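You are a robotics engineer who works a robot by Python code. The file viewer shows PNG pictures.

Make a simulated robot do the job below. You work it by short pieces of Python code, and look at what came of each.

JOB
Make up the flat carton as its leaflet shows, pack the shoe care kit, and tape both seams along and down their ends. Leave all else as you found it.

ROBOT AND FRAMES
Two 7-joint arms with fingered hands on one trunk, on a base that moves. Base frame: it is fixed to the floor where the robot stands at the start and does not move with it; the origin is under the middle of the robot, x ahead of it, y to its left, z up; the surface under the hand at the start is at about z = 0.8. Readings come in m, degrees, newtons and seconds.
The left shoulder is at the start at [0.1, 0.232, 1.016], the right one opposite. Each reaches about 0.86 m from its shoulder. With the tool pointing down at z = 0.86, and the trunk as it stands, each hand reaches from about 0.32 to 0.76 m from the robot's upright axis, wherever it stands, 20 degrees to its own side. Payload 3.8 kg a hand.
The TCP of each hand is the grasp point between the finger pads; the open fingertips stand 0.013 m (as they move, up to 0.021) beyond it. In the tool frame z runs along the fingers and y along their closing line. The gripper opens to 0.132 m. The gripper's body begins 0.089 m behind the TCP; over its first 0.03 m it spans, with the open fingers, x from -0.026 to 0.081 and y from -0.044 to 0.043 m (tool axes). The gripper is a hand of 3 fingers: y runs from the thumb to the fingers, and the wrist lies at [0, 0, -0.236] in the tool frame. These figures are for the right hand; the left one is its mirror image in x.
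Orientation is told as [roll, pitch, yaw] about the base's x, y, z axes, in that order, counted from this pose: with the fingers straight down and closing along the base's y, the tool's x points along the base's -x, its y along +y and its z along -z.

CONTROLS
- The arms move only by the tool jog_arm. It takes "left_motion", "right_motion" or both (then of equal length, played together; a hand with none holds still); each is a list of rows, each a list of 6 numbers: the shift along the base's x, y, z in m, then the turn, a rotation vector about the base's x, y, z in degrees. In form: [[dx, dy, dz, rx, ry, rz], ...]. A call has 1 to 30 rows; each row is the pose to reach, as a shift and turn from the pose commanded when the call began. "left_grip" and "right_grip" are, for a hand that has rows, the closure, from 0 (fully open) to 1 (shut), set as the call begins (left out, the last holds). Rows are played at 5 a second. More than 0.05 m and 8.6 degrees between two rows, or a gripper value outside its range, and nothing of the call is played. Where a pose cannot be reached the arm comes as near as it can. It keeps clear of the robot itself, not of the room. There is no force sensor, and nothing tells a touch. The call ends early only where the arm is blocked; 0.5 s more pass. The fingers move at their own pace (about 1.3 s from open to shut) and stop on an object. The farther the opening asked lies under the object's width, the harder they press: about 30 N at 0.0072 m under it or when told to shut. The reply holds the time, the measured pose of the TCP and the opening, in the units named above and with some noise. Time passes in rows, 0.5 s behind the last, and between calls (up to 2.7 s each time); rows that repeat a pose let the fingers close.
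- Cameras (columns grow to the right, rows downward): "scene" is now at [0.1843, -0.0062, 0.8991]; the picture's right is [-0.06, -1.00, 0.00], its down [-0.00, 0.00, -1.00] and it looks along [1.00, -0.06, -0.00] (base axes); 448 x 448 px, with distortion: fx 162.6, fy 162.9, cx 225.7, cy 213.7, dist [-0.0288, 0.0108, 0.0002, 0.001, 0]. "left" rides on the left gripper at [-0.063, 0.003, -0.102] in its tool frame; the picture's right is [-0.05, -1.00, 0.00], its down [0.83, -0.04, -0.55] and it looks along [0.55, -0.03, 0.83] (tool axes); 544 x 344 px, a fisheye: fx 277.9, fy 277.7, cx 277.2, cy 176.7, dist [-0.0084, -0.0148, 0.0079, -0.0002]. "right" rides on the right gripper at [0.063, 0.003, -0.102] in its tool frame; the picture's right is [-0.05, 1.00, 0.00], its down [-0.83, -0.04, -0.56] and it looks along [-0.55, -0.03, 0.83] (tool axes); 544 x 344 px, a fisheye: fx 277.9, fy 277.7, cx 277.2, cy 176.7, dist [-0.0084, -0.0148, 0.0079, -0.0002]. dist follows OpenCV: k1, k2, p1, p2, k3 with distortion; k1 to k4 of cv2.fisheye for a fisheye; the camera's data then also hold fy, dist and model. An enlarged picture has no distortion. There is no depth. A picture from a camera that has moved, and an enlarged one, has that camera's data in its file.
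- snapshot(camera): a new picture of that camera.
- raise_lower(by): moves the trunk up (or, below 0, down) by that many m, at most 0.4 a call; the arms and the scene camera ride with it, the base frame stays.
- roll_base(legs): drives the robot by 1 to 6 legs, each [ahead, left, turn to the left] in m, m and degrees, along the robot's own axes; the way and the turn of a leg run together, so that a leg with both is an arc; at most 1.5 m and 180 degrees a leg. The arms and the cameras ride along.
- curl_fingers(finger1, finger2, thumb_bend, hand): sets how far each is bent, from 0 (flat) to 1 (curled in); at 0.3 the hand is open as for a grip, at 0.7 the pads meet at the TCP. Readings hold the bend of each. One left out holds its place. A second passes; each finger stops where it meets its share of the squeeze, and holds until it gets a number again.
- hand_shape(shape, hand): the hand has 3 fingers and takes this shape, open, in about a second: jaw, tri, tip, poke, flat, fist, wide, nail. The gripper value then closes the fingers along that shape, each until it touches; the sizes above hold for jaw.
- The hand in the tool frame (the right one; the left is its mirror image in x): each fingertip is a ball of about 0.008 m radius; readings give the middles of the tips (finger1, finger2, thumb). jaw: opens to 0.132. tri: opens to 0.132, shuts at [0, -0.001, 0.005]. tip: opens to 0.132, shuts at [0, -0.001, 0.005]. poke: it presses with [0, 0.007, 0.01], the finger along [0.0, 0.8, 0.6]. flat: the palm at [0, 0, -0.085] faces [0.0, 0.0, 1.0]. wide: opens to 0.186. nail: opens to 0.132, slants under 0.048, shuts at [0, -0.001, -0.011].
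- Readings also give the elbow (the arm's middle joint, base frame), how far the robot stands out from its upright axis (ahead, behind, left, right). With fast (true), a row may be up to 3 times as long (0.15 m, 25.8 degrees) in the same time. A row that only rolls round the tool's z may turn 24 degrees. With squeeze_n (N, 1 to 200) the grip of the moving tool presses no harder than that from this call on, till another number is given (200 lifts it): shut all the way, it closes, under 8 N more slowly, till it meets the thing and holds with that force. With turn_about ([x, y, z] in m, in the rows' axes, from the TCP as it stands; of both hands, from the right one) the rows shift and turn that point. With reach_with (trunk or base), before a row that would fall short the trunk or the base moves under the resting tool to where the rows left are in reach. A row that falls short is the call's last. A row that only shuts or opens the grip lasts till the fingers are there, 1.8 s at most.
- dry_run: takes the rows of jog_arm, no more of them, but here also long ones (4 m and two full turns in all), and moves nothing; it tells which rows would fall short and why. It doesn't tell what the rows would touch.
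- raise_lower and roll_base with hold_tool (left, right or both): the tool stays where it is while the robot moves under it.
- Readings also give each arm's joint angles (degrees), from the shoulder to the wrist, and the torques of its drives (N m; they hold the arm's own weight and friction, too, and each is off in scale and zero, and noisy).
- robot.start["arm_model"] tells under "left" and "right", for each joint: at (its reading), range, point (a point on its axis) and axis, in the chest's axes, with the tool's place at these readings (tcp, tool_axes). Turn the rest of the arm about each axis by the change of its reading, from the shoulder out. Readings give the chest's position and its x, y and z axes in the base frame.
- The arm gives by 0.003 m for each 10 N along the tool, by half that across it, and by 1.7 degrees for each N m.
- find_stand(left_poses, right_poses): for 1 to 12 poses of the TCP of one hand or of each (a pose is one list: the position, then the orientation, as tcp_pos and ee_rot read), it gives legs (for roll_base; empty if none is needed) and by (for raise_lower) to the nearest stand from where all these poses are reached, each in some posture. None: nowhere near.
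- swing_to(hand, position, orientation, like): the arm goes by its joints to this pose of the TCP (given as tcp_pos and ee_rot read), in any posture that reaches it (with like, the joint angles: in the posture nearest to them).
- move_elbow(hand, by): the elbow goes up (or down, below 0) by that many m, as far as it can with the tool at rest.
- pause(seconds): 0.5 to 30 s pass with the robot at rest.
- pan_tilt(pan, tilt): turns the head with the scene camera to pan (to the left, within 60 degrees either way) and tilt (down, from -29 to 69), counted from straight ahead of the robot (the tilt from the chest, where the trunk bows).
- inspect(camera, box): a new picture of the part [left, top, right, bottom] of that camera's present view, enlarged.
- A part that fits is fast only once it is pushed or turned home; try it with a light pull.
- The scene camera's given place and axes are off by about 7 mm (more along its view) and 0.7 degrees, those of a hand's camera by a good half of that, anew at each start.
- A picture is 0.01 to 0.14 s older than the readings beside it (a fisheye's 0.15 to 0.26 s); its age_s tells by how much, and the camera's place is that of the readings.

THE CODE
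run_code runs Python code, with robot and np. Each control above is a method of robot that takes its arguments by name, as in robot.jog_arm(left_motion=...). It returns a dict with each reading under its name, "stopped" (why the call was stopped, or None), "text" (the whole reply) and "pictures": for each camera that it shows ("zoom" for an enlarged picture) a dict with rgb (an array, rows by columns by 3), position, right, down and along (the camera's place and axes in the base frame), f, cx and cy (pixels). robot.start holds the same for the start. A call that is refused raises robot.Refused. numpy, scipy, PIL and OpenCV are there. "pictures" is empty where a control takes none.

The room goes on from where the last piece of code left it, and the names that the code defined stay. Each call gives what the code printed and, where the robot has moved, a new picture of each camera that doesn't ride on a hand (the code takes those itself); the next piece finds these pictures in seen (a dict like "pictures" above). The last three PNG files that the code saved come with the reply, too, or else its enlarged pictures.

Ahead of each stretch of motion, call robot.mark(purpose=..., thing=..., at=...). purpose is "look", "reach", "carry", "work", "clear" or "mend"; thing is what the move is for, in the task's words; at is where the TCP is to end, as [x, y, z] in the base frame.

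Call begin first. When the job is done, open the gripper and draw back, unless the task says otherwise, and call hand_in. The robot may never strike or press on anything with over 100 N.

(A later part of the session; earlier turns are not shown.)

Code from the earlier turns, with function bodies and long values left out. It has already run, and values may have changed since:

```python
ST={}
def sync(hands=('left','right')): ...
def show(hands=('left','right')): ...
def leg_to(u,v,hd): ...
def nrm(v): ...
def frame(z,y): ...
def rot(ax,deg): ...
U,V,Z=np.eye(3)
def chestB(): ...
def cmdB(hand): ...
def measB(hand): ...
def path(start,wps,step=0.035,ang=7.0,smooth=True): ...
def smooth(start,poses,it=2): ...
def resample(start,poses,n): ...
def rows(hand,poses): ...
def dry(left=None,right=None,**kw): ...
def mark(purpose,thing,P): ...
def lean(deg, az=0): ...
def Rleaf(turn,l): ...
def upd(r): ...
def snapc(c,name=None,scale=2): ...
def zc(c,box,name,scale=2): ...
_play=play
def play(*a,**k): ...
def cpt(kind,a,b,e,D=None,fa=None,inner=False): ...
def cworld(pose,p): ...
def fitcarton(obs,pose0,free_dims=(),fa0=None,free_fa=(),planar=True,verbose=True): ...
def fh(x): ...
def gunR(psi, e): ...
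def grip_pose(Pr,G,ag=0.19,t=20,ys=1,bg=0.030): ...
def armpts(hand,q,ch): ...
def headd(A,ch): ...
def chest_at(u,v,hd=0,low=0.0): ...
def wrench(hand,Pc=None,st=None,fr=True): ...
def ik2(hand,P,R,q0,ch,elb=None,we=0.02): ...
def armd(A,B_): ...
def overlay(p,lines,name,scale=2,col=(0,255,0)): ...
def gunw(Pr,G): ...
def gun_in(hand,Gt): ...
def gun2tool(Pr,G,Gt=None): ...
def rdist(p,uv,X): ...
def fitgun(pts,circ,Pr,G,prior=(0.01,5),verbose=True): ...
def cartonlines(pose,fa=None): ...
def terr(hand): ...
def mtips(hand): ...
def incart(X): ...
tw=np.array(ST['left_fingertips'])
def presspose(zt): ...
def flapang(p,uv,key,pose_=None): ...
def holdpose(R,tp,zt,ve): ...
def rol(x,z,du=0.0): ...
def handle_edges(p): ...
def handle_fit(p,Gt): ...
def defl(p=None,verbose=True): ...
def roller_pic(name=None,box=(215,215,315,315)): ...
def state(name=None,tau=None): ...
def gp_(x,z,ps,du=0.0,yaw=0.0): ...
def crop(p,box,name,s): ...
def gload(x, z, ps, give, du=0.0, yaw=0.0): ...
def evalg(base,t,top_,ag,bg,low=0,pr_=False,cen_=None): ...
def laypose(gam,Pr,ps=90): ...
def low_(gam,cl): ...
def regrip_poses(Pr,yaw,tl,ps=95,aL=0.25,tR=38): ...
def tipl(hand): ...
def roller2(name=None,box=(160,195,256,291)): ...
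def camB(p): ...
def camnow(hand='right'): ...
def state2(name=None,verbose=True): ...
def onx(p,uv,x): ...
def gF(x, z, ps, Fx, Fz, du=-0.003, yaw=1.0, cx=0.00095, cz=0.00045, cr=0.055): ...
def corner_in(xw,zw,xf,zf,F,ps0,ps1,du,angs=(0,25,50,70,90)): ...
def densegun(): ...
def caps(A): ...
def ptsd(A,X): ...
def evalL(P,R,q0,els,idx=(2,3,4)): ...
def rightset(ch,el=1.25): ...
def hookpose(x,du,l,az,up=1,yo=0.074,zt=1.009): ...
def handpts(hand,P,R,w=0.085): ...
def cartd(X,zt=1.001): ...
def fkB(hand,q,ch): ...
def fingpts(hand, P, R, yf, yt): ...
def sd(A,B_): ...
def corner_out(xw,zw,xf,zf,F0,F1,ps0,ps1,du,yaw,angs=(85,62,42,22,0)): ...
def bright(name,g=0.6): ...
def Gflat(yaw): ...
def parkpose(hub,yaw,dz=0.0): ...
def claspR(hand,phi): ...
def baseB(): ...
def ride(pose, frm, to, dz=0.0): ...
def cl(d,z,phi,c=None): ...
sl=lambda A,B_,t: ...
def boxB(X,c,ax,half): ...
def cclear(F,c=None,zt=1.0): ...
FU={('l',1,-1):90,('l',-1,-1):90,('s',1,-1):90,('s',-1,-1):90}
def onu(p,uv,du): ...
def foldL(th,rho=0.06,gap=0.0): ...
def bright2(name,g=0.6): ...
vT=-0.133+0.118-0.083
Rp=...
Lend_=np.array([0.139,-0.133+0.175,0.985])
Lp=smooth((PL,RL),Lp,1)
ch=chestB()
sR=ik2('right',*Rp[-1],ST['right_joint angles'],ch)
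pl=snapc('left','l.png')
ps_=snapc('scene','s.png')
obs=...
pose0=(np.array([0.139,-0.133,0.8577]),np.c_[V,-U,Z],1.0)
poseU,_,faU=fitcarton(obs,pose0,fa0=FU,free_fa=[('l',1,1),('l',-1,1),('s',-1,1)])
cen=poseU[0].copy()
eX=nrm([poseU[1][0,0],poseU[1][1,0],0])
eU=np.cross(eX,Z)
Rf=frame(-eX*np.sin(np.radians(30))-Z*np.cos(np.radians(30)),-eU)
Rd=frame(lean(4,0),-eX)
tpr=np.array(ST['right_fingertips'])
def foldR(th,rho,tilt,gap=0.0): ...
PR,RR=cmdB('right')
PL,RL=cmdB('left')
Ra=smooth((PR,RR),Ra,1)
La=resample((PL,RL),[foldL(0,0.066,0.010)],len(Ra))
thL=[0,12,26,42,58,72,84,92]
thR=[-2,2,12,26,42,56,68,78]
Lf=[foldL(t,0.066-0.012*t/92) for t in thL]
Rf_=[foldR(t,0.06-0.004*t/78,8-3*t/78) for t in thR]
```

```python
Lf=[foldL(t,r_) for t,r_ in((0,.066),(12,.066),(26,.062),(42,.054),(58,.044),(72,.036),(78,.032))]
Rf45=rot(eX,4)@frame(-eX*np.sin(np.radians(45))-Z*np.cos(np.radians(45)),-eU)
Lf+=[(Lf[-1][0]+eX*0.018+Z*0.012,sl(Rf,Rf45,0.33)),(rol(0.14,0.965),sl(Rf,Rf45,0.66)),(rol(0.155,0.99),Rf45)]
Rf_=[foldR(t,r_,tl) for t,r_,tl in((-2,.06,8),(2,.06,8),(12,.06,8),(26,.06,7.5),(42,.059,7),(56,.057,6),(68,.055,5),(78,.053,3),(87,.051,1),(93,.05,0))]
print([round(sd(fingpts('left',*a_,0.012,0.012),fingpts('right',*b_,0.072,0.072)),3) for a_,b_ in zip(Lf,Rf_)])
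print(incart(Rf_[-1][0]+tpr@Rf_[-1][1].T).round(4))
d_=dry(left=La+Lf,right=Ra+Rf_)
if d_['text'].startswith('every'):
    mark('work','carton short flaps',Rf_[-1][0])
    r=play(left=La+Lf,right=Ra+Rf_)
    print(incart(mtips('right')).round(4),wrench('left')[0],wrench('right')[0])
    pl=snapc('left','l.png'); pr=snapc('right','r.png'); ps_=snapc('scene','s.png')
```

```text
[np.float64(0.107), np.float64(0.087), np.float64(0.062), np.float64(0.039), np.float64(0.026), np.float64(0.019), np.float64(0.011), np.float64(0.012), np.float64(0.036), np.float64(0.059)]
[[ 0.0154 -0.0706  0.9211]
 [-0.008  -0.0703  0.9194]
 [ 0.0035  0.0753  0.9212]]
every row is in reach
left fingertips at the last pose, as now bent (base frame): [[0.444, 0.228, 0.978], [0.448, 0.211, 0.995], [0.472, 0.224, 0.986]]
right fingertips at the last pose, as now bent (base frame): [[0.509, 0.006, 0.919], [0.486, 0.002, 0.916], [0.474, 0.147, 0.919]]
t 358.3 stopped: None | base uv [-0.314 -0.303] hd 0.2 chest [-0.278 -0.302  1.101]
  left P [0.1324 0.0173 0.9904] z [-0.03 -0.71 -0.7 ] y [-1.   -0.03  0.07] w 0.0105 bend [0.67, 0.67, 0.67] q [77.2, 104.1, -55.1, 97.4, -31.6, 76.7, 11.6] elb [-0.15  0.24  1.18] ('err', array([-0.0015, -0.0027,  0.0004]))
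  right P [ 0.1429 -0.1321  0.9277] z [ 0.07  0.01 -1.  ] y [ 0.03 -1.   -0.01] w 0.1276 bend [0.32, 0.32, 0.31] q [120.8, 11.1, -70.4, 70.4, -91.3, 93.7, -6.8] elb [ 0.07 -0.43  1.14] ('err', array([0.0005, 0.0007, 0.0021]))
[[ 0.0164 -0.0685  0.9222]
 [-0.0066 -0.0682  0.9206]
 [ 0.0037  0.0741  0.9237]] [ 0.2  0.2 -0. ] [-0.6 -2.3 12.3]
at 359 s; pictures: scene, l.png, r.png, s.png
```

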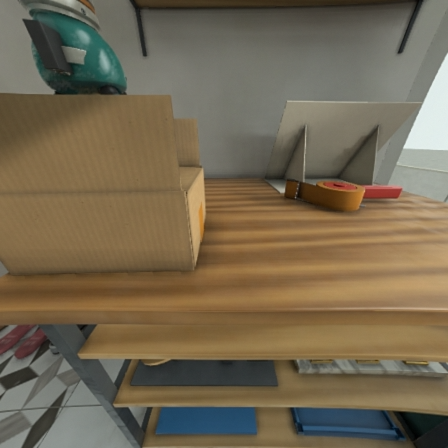

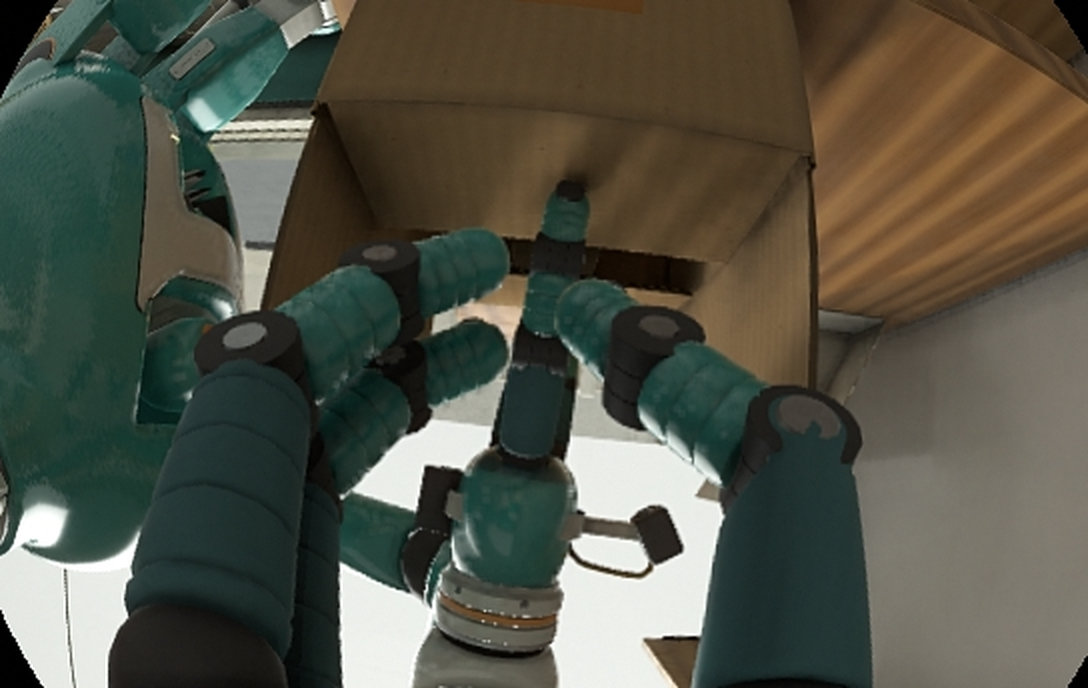

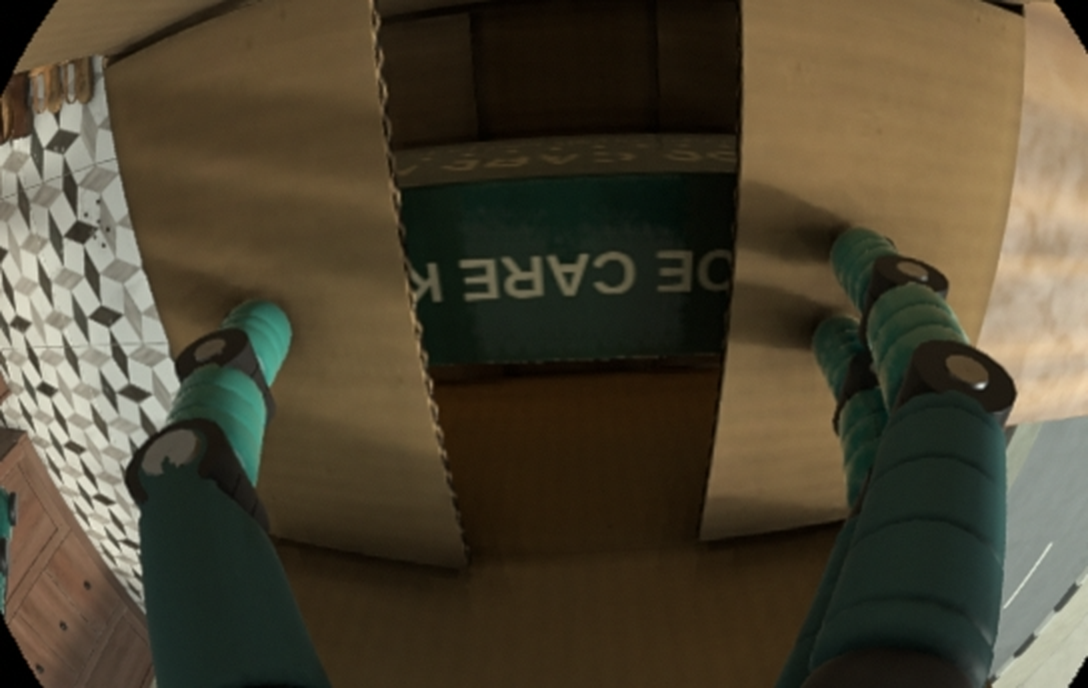

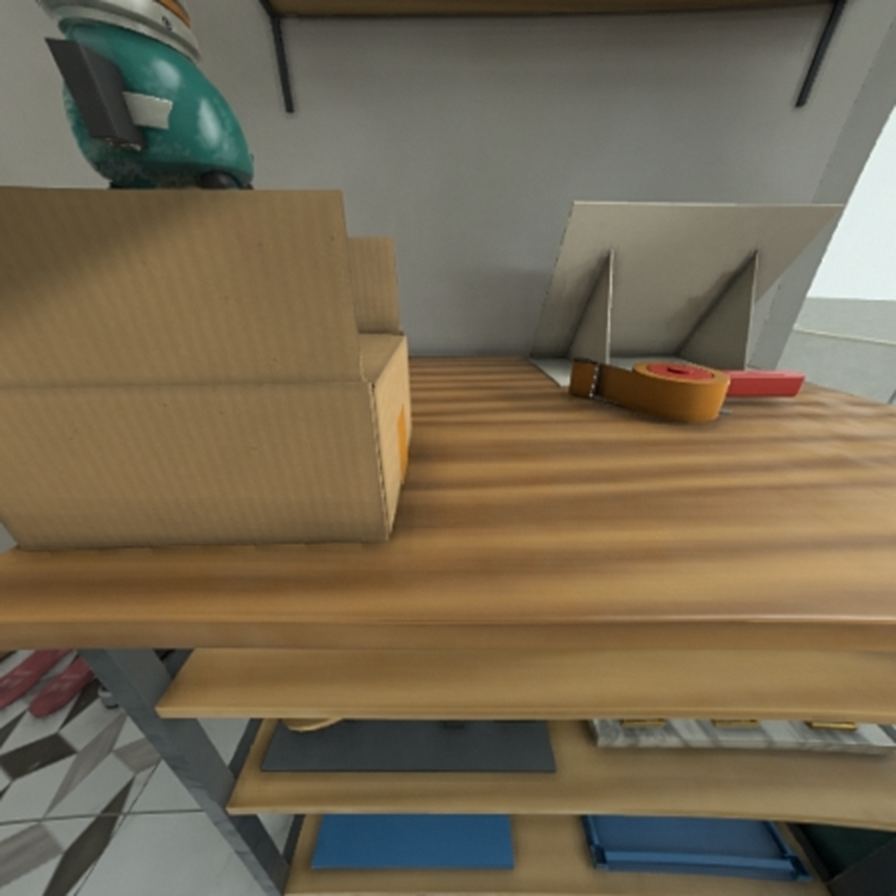

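```python
import inspect as _i
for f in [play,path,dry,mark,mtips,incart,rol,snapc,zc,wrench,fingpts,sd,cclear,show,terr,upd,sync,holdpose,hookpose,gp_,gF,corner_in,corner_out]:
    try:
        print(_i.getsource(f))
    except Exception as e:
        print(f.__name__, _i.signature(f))
```

```text
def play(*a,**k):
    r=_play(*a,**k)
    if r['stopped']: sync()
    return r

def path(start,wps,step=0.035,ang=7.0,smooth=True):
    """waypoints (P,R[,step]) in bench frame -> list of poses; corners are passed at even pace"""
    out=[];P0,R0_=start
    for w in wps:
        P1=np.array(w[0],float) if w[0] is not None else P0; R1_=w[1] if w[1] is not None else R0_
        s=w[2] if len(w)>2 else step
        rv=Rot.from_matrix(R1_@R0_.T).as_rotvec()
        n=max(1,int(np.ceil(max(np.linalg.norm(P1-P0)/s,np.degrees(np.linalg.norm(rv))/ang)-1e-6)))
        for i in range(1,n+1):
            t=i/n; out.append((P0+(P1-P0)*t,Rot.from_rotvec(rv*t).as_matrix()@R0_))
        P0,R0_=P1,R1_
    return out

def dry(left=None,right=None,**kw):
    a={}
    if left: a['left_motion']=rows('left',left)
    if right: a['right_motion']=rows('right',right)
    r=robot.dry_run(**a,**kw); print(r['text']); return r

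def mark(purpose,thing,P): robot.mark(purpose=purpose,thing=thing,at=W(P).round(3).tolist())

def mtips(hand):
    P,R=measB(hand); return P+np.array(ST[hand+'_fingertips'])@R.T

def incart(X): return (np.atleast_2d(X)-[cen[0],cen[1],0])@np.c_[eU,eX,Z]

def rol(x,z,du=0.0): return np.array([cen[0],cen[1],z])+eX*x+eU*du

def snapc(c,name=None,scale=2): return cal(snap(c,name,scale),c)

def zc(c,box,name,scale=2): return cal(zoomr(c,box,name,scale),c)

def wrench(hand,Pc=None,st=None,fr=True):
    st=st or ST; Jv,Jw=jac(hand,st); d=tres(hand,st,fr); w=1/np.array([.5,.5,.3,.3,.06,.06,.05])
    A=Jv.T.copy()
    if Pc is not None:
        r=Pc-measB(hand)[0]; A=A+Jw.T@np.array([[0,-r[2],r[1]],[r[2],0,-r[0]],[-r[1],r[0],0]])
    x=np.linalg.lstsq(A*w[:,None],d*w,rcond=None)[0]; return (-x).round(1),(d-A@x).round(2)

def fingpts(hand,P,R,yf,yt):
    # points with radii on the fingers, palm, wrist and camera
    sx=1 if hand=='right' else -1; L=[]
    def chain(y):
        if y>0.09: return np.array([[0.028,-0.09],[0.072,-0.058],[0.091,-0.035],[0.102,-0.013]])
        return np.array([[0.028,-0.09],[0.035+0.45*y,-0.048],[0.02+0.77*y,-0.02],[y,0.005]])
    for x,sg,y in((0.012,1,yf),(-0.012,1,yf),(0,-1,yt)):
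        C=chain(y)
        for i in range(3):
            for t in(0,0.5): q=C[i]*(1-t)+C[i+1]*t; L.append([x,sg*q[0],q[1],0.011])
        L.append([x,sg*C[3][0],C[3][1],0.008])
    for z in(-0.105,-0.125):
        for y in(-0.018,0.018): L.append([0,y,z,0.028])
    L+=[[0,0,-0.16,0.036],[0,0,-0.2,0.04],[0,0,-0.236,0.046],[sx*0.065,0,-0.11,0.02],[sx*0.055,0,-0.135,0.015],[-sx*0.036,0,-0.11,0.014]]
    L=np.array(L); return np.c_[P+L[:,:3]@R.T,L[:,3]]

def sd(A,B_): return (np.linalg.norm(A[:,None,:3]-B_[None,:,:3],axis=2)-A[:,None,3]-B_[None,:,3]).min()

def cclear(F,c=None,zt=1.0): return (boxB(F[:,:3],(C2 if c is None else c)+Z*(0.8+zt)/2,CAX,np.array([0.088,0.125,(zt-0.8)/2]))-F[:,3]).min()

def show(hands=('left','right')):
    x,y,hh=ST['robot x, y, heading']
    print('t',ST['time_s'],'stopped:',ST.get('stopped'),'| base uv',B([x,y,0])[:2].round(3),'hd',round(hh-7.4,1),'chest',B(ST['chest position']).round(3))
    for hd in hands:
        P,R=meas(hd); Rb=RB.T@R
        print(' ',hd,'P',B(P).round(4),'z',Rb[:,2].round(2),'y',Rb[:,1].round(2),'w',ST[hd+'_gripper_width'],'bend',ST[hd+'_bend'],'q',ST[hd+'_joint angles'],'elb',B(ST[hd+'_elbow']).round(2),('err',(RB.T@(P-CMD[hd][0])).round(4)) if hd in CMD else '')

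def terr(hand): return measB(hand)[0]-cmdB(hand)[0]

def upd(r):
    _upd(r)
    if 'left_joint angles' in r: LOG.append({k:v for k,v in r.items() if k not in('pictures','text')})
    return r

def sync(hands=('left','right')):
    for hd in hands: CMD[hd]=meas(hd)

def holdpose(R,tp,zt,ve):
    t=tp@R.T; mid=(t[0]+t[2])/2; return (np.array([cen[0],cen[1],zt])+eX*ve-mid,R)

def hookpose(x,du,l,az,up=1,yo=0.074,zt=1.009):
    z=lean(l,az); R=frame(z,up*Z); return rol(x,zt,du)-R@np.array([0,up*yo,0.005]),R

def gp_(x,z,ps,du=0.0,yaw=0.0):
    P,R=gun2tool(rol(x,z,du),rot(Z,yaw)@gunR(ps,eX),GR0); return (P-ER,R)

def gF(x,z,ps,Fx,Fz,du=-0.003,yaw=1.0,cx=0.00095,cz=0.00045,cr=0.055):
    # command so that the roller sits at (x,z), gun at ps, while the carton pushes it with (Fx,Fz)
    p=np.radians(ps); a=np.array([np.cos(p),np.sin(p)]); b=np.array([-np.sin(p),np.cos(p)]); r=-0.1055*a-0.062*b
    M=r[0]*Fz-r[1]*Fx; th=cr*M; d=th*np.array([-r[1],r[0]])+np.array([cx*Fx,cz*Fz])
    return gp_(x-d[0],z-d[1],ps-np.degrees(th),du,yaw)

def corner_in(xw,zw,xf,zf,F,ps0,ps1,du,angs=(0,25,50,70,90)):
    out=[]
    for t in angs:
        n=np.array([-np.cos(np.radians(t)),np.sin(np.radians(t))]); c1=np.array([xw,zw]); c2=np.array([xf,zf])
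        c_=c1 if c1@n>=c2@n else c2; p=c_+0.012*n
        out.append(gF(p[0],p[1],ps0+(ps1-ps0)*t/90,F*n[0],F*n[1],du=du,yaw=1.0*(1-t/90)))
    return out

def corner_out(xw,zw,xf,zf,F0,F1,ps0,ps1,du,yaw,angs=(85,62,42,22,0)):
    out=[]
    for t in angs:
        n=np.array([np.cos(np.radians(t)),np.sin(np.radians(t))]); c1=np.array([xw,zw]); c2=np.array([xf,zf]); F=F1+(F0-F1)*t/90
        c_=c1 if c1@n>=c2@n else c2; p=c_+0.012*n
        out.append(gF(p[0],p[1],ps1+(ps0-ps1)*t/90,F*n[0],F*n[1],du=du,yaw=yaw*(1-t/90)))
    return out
at 359 s; pictures: none, as the robot has not moved
```

```python
show()
ps_=snapc('scene','a_scene'); pl_=snapc('left','a_left'); pr_=snapc('right','a_right')
print(incart(mtips('left')).round(4)); print(incart(mtips('right')).round(4))
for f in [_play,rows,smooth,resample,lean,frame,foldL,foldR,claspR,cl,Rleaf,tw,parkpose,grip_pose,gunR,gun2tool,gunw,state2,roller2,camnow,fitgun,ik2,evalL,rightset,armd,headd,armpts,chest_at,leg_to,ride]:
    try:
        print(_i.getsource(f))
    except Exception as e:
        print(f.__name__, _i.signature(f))
```

```text
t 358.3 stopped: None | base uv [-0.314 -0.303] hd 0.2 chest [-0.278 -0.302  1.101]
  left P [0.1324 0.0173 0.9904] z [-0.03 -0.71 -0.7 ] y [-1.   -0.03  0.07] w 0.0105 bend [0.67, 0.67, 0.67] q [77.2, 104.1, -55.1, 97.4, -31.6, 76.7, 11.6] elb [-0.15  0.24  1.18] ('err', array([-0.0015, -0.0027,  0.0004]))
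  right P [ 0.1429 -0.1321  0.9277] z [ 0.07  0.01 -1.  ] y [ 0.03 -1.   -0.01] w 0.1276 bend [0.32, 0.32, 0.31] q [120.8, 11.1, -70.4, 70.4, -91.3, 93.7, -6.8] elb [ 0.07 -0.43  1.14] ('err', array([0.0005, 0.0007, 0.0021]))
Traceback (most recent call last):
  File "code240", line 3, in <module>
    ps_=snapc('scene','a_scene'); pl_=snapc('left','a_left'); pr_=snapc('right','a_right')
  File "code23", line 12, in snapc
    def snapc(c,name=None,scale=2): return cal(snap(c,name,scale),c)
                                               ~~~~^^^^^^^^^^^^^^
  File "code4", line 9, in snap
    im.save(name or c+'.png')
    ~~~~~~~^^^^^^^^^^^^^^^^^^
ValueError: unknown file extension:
at 359 s; pictures: none, as the robot has not moved
```

```python
ps_=snapc('scene','a_scene.png'); pl_=snapc('left','a_left.png'); pr_=snapc('right','a_right.png')
print(incart(mtips('left')).round(4)); print(incart(mtips('right')).round(4))
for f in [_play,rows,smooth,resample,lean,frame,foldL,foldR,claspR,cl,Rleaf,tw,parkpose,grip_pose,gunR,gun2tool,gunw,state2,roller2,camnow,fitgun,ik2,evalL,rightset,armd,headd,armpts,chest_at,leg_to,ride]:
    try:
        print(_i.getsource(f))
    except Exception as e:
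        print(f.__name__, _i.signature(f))
```

```text
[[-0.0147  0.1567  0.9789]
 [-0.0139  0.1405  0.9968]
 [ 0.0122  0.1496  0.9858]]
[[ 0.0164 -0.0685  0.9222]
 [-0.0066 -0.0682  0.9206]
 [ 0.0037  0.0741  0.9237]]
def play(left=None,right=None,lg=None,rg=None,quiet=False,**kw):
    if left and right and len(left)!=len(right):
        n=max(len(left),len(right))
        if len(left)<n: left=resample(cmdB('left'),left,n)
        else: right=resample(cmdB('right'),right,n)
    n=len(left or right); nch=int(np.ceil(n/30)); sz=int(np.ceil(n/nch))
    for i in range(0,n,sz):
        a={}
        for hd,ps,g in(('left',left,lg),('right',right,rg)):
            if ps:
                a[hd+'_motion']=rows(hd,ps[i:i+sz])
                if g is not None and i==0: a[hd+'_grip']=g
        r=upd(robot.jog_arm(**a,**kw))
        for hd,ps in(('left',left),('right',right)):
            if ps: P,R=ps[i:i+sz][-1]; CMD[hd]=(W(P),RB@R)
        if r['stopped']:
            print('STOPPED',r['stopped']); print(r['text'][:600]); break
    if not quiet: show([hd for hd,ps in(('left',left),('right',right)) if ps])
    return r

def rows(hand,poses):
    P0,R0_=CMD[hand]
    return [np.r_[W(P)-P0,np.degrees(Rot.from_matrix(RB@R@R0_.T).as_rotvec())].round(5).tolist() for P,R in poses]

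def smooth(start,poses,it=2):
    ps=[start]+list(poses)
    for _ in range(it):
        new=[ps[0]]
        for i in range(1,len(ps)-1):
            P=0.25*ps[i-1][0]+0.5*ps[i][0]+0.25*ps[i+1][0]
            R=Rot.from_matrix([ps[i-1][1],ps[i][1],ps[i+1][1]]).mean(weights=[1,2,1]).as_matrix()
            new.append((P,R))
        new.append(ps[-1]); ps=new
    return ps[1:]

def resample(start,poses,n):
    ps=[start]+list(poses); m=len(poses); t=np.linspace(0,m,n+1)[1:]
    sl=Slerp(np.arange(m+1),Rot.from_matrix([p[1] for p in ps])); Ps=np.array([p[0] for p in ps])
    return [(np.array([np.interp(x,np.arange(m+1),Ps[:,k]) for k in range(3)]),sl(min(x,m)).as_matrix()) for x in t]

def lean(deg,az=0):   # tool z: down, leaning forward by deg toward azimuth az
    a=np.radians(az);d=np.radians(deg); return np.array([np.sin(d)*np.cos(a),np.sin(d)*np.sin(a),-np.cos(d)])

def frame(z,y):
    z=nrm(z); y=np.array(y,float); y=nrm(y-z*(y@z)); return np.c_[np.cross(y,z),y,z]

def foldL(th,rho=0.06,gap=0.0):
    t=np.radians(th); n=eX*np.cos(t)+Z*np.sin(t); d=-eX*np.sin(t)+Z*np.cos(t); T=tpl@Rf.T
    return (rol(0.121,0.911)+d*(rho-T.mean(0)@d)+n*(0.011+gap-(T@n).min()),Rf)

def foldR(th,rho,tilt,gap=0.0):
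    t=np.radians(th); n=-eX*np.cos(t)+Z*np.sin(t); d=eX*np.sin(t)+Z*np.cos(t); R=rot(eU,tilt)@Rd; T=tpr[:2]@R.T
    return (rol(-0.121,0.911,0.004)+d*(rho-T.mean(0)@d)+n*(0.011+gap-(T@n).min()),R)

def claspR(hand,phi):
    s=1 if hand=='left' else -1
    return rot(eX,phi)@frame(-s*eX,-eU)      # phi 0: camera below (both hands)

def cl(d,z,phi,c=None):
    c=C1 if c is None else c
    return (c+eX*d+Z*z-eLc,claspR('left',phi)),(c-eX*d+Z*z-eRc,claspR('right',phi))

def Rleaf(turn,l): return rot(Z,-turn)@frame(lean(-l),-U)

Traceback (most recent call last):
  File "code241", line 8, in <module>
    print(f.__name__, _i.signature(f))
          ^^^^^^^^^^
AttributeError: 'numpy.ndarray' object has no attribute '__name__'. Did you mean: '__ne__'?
at 359 s; pictures: a_scene.png, a_left.png, a_right.png
```

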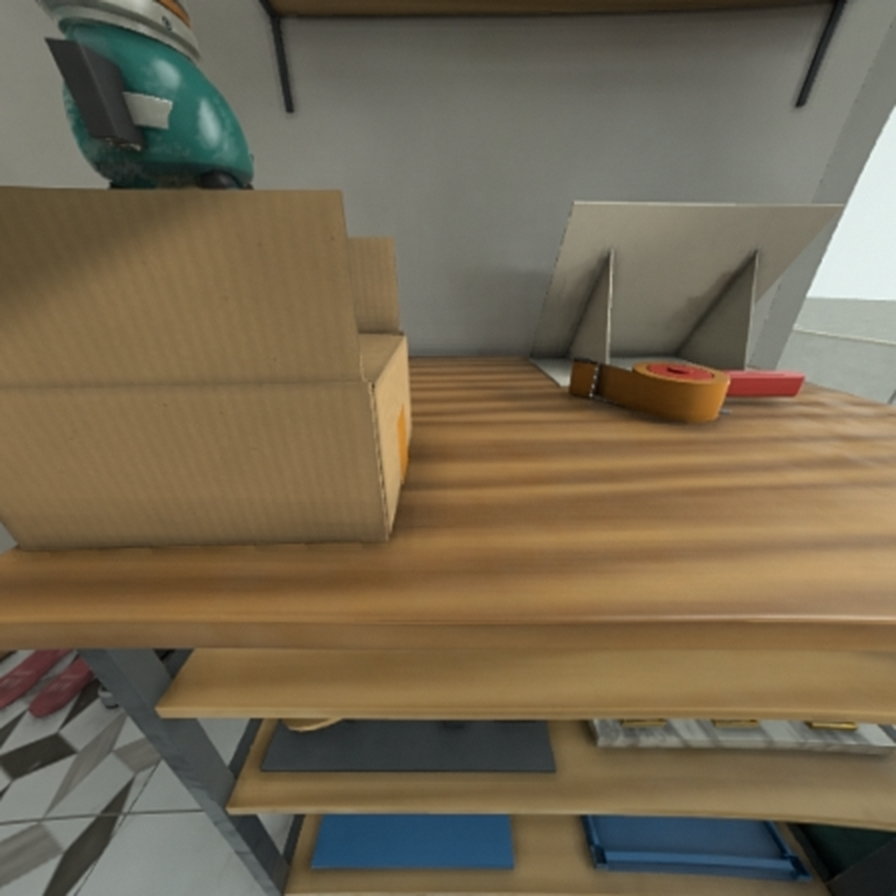

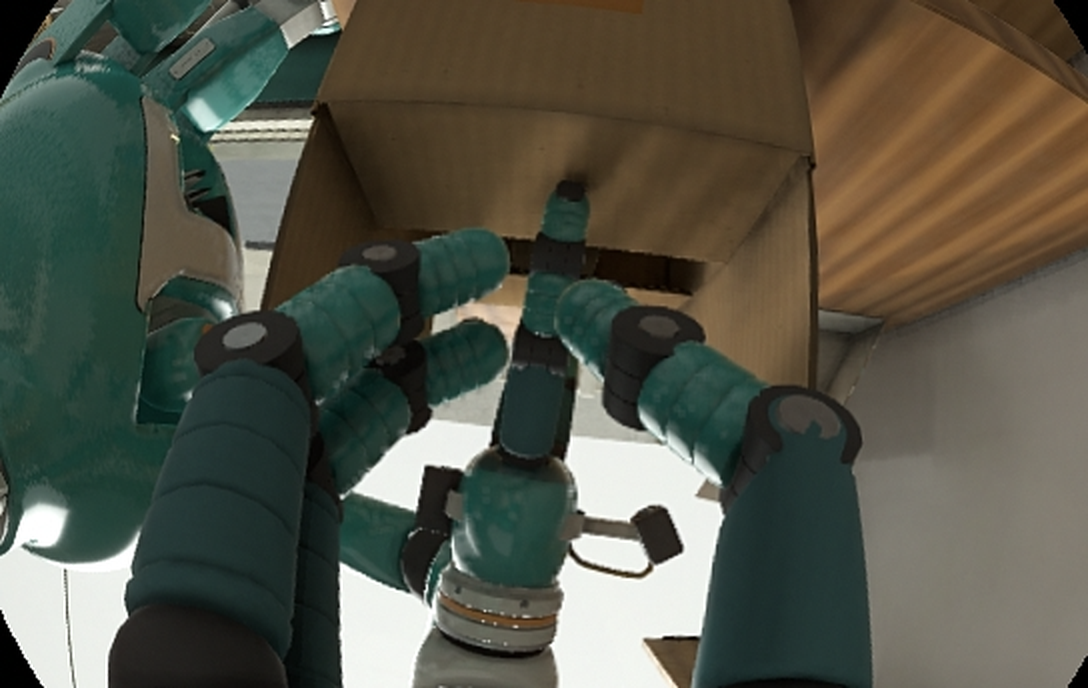

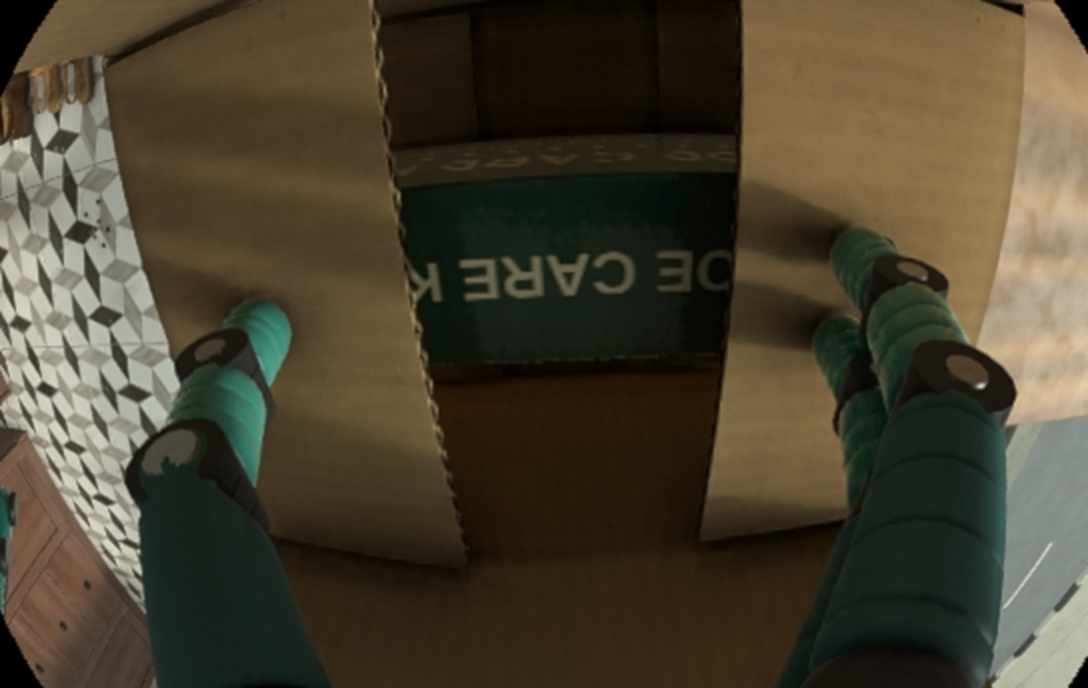

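```python
import linecache
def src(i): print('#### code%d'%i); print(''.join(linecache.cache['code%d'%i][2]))
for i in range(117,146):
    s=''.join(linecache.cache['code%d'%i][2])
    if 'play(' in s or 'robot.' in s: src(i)
```

```text
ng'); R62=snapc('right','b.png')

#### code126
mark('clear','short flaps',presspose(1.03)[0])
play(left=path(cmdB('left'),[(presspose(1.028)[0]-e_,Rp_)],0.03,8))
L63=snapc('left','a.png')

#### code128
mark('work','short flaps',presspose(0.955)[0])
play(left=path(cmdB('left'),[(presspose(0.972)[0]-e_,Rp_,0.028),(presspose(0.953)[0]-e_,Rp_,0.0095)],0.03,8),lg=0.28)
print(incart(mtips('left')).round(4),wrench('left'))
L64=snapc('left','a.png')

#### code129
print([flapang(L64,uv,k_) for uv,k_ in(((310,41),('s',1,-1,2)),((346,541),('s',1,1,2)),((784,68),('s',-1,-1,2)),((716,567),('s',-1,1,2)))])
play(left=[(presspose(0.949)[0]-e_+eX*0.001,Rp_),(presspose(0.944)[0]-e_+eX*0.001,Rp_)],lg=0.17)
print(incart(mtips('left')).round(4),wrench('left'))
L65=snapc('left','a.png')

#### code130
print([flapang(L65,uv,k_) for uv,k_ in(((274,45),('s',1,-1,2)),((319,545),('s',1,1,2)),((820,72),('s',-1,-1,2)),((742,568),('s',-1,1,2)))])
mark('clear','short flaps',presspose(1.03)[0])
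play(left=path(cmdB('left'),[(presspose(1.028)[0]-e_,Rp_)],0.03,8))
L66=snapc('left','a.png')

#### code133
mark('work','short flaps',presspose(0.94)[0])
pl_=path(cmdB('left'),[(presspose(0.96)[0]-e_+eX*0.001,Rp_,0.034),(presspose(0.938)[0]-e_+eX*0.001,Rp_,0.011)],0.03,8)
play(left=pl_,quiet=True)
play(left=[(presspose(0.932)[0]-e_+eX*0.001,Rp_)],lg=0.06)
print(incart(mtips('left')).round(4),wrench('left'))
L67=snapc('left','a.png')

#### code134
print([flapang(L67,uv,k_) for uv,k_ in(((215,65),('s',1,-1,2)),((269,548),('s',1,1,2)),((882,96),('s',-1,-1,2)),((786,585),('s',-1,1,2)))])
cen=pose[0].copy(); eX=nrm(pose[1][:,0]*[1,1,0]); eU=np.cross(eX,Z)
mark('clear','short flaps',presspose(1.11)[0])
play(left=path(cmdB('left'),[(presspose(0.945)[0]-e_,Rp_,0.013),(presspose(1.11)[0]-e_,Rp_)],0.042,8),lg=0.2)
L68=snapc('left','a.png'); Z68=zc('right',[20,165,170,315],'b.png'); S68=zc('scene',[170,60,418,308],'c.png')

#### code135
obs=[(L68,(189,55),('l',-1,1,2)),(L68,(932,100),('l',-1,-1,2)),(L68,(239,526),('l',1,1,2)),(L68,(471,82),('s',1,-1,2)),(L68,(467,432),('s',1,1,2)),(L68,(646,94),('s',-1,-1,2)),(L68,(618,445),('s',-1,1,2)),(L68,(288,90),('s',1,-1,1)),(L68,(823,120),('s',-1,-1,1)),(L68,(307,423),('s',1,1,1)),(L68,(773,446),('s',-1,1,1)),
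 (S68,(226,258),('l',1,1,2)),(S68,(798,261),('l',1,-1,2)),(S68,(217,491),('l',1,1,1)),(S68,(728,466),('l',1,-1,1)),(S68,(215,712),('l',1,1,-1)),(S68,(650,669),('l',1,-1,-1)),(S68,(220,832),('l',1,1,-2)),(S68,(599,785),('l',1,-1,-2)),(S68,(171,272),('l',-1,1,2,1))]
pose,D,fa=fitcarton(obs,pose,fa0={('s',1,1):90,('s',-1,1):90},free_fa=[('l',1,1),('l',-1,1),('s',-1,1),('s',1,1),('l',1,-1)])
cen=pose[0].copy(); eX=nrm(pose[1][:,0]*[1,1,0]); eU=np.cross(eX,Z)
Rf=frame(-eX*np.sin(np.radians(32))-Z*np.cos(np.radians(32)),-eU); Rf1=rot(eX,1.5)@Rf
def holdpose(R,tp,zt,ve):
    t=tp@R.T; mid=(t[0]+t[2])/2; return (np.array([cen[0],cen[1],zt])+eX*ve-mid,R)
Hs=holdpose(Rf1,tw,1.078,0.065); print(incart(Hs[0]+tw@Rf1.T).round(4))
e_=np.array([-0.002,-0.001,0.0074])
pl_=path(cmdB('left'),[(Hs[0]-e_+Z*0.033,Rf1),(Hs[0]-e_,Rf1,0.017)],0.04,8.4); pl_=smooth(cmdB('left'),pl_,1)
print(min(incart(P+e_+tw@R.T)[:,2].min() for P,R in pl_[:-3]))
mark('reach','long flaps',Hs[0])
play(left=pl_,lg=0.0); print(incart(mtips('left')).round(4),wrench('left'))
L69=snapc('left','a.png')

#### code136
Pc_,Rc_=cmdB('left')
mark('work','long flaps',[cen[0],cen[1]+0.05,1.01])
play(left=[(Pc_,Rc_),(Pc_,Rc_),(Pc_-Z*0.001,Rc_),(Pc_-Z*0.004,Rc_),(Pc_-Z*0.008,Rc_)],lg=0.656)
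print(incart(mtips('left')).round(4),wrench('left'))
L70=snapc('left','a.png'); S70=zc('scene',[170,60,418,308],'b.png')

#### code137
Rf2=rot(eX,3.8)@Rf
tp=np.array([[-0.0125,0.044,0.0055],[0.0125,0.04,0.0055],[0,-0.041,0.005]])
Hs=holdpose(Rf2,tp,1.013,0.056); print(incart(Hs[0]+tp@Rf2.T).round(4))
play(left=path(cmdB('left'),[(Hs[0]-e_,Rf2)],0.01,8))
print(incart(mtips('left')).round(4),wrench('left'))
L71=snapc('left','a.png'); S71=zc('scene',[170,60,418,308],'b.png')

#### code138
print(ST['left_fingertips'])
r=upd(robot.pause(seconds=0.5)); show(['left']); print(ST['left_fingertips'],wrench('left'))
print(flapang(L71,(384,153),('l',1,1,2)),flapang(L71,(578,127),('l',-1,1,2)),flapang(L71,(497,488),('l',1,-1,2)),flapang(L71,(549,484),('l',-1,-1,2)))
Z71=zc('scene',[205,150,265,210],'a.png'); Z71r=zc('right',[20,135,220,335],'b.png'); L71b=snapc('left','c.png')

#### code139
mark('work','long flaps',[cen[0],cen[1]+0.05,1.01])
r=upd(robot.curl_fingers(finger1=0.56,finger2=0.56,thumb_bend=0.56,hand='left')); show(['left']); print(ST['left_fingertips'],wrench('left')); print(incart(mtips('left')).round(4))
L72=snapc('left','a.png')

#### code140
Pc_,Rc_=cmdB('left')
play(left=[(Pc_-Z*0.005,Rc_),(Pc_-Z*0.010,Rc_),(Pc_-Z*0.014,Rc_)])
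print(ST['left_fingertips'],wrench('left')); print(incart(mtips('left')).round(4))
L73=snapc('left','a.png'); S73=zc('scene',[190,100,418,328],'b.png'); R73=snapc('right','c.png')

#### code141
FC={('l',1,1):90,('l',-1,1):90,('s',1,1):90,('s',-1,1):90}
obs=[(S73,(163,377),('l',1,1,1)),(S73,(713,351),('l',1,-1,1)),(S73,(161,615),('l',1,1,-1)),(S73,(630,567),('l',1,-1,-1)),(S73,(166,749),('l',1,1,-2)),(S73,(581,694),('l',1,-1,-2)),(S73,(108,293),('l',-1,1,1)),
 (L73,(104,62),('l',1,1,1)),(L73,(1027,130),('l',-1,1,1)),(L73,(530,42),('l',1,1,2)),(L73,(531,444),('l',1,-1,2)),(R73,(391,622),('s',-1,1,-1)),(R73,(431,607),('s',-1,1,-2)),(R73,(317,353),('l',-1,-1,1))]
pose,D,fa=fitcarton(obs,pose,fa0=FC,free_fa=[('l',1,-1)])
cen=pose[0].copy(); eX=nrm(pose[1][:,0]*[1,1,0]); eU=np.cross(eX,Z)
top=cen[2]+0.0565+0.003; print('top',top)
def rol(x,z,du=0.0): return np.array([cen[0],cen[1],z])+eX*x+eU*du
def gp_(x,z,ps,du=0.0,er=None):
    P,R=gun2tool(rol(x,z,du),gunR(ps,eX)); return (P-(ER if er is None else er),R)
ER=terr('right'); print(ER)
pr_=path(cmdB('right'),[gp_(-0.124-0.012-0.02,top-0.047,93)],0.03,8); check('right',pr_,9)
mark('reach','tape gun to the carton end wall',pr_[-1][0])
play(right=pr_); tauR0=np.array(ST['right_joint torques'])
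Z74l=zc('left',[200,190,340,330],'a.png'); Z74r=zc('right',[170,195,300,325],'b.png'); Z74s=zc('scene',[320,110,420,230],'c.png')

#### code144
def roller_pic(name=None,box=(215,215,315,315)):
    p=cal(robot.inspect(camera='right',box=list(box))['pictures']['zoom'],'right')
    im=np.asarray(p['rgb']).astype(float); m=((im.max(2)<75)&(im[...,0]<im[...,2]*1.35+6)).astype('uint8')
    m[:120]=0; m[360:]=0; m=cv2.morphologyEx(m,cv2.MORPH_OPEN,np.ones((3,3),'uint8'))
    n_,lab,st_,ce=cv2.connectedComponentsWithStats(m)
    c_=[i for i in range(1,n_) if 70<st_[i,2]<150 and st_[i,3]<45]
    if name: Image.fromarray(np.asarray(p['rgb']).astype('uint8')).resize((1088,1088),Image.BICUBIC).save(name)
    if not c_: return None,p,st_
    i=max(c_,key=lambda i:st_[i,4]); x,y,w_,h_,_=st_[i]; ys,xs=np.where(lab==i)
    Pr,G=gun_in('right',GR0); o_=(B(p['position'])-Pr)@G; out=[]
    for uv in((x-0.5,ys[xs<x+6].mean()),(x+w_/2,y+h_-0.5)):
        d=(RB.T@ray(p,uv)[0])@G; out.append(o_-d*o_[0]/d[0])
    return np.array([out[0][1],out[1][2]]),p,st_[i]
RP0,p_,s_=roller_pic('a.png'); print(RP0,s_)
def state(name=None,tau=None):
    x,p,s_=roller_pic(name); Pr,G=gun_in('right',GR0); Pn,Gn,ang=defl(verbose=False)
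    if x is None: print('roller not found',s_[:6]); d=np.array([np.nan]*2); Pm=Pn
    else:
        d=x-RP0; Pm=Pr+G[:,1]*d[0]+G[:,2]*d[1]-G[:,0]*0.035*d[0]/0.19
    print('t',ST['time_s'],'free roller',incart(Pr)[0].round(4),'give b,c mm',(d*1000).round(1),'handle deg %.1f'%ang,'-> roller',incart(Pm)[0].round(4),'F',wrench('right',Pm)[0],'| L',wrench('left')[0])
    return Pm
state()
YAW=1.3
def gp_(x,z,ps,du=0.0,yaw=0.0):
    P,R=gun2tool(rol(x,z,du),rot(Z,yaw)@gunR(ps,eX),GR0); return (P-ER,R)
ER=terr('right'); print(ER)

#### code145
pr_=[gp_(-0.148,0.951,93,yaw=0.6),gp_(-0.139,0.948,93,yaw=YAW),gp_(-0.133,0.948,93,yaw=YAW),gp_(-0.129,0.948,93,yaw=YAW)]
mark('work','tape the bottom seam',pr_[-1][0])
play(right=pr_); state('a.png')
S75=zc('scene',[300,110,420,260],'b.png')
at 359 s; pictures: none, as the robot has not moved
```

```python
fa_=dict(FU); fa_.update({('s',1,1):90,('s',-1,1):90})
L_=cartonlines(poseU,fa_)
overlay(pl_,L_,'a_left.png'); overlay(ps_,L_,'a_scene.png'); overlay(pr_,L_,'a_right.png')
print(Rf45.round(3), cmdB('left'), cmdB('right'))
print(wrench('right')[0],wrench('left')[0])
```

```text
[[ 0.07  -0.997 -0.029]
 [-0.705 -0.029 -0.708]
 [ 0.705  0.07  -0.705]] (array([0.13392367, 0.01998651, 0.99      ]), array([[ 0.06979459, -0.99714514, -0.02881453],
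       [-0.70538053, -0.02890669, -0.70823916],
       [ 0.7053843 ,  0.06975647, -0.7053843 ]])) (array([ 0.14235513, -0.13282027,  0.92556334]), array([[ 9.97147181e-01,  2.88363318e-02,  6.97564737e-02],
       [ 2.89067472e-02, -9.99582113e-01,  3.37132872e-19],
       [ 6.97273234e-02,  2.01643275e-03, -9.97564050e-01]]))
[-0.6 -2.3 12.3] [ 0.2  0.2 -0. ]
at 359 s; pictures: a_left.png, a_scene.png, a_right.png
```

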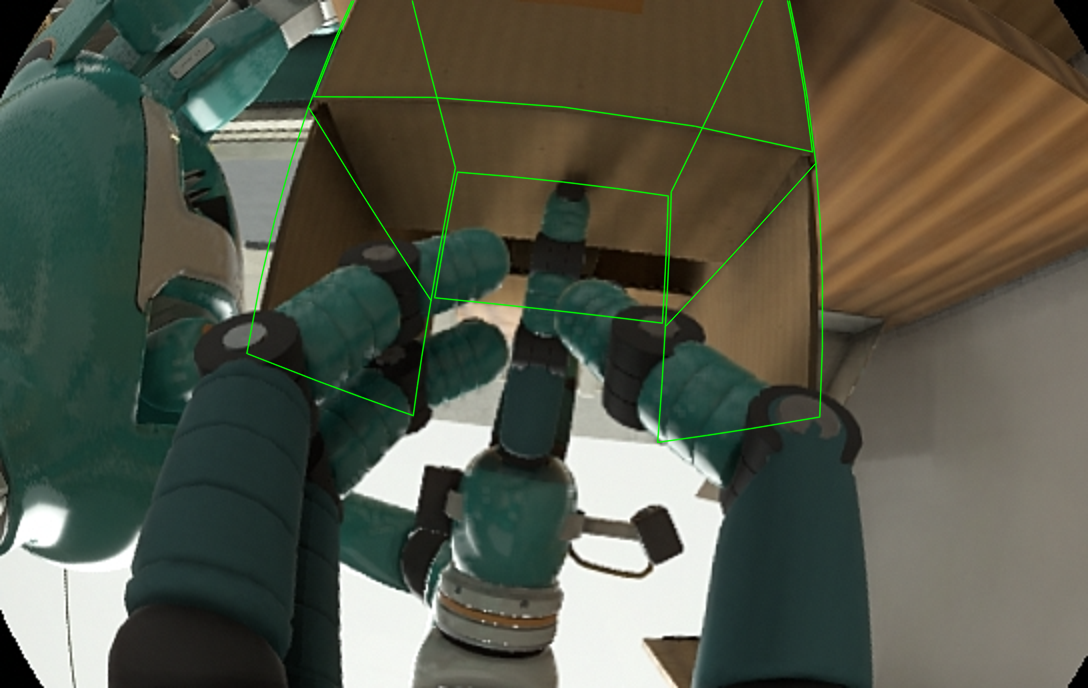

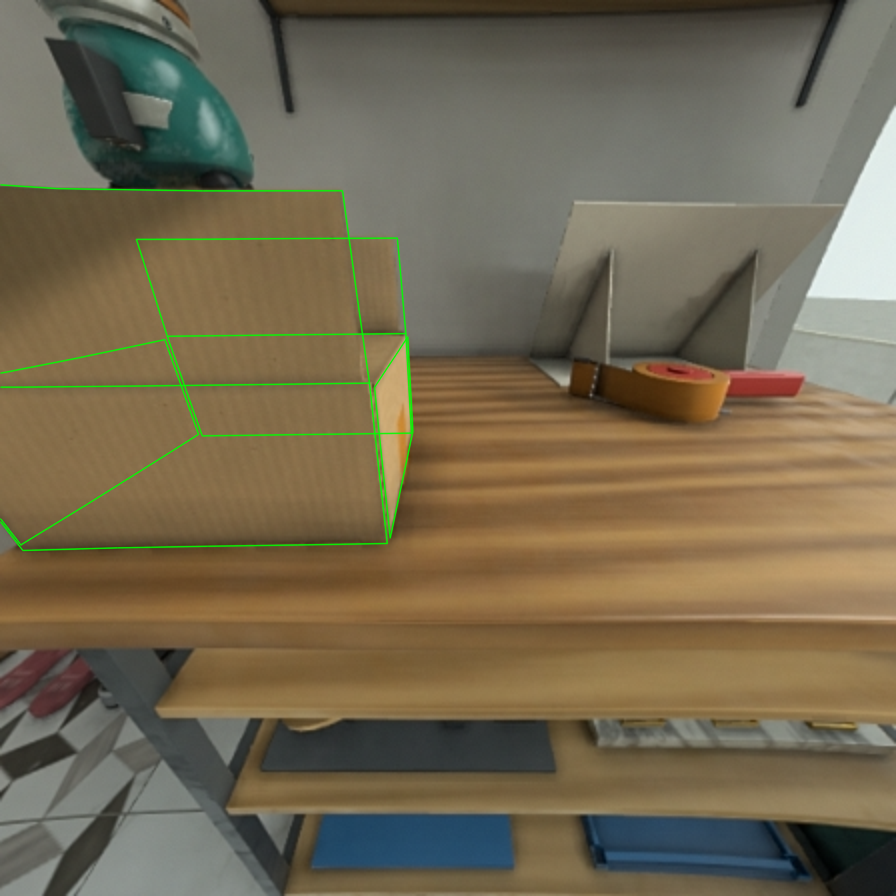

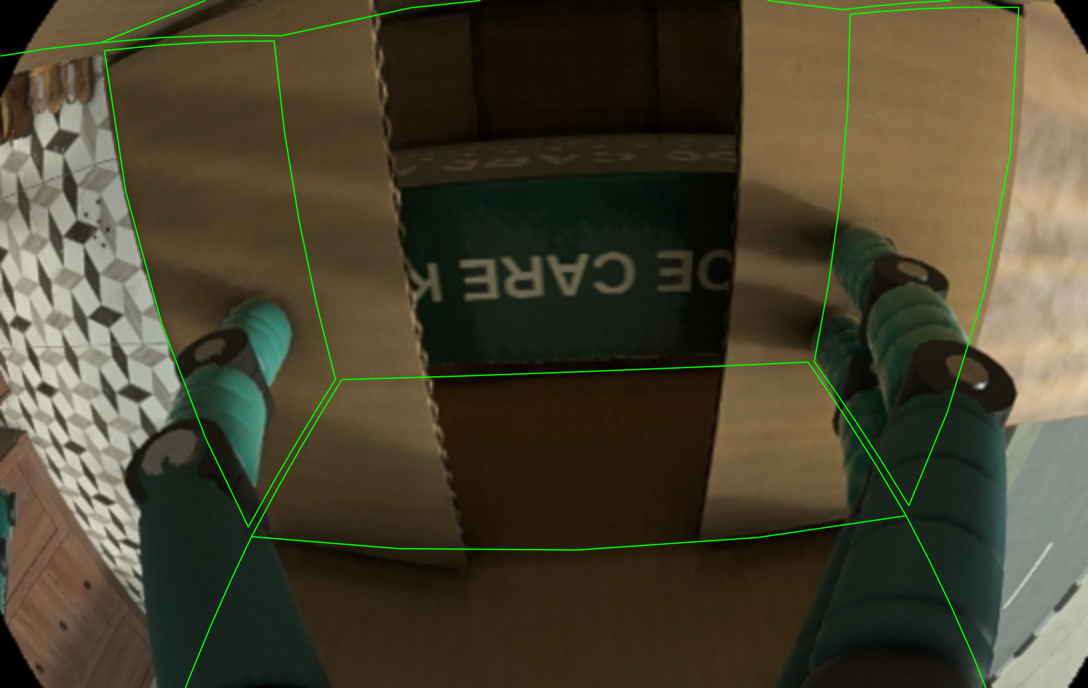

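```python
Hs=holdpose(Rf45,tw,0.989,0.087); print(incart(Hs[0]+tw@Rf45.T).round(4))
eL=np.array([-0.0015,-0.002,0.0005])
PL,RL=cmdB('left')
Lp=[(PL+Z*0.010,RL),(PL+Z*0.022-eX*0.003,RL),(PL+Z*0.030-eX*0.014,RL),(PL+Z*0.032-eX*0.031,RL),(PL+Z*0.029-eX*0.050,RL),(Hs[0]-eL+Z*0.033+eX*0.012,RL),(Hs[0]-eL+Z*0.026+eX*0.002,RL),(Hs[0]-eL+Z*0.018,RL)]
PR,RR=measB('right'); FR=fingpts('right',PR,RR,0.072,0.072)
for P,R in Lp+[Hs]: print(incart(P).round(3), round(sd(fingpts('left',P,R,0.102,0.102),FR),3), round(sd(fingpts('left',P,R,0.05,0.05),FR),3))
dry(left=Lp+[Hs])
mark('reach','long flaps',Hs[0])
r=play(left=Lp,lg=0.0)
print(ST['left_fingertips'],incart(mtips('left')).round(4),wrench('left')[0],wrench('right')[0])
pl_=snapc('left','a_left.png'); ps_=snapc('scene','a_scene.png')
```

```text
[[-0.1021  0.0903  0.9904]
 [-0.1019  0.0727  1.0085]
 [ 0.1021  0.0837  0.9876]]
[[-0.     0.155  1.   ]] 0.122 0.076
[[-0.     0.152  1.012]] 0.123 0.078
[[-0.     0.141  1.02 ]] 0.118 0.072
[[-0.     0.124  1.022]] 0.105 0.061
[[-0.     0.105  1.019]] 0.091 0.049
[[1.000e-03 8.700e-02 1.016e+00]] 0.078 0.036
[[1.000e-03 7.700e-02 1.009e+00]] 0.071 0.03
[[1.000e-03 7.500e-02 1.001e+00]] 0.069 0.031
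[[-0.     0.073  0.984]] 0.067 0.029
every row is in reach
left fingertips at the last pose, as now bent (base frame): [[0.456, 0.146, 0.972], [0.459, 0.13, 0.989], [0.484, 0.143, 0.98]]
t 360.6 stopped: None | base uv [-0.314 -0.303] hd 0.2 chest [-0.278 -0.302  1.101]
  left P [ 0.1372 -0.0597  1.0013] z [-0.03 -0.71 -0.7 ] y [-1.   -0.02  0.07] w 0.1845 bend [0.06, 0.02, 0.0] q [80.8, 98.6, -51.5, 106.0, -37.2, 70.1, 26.0] elb [-0.13  0.24  1.16] ('err', array([-0.0002,  0.0002, -0.0002]))
[[-0.0126, 0.0993, -0.0108], [0.0119, 0.1021, -0.0134], [0.0009, -0.1021, -0.0158]] [[-0.0981  0.0924  1.0067]
 [-0.0997  0.077   1.0261]
 [ 0.1037  0.0852  1.0061]] [-0.3 -0.2  0.2] [-0.2 -1.  11.8]
at 361 s; pictures: scene, a_left.png, a_scene.png
```

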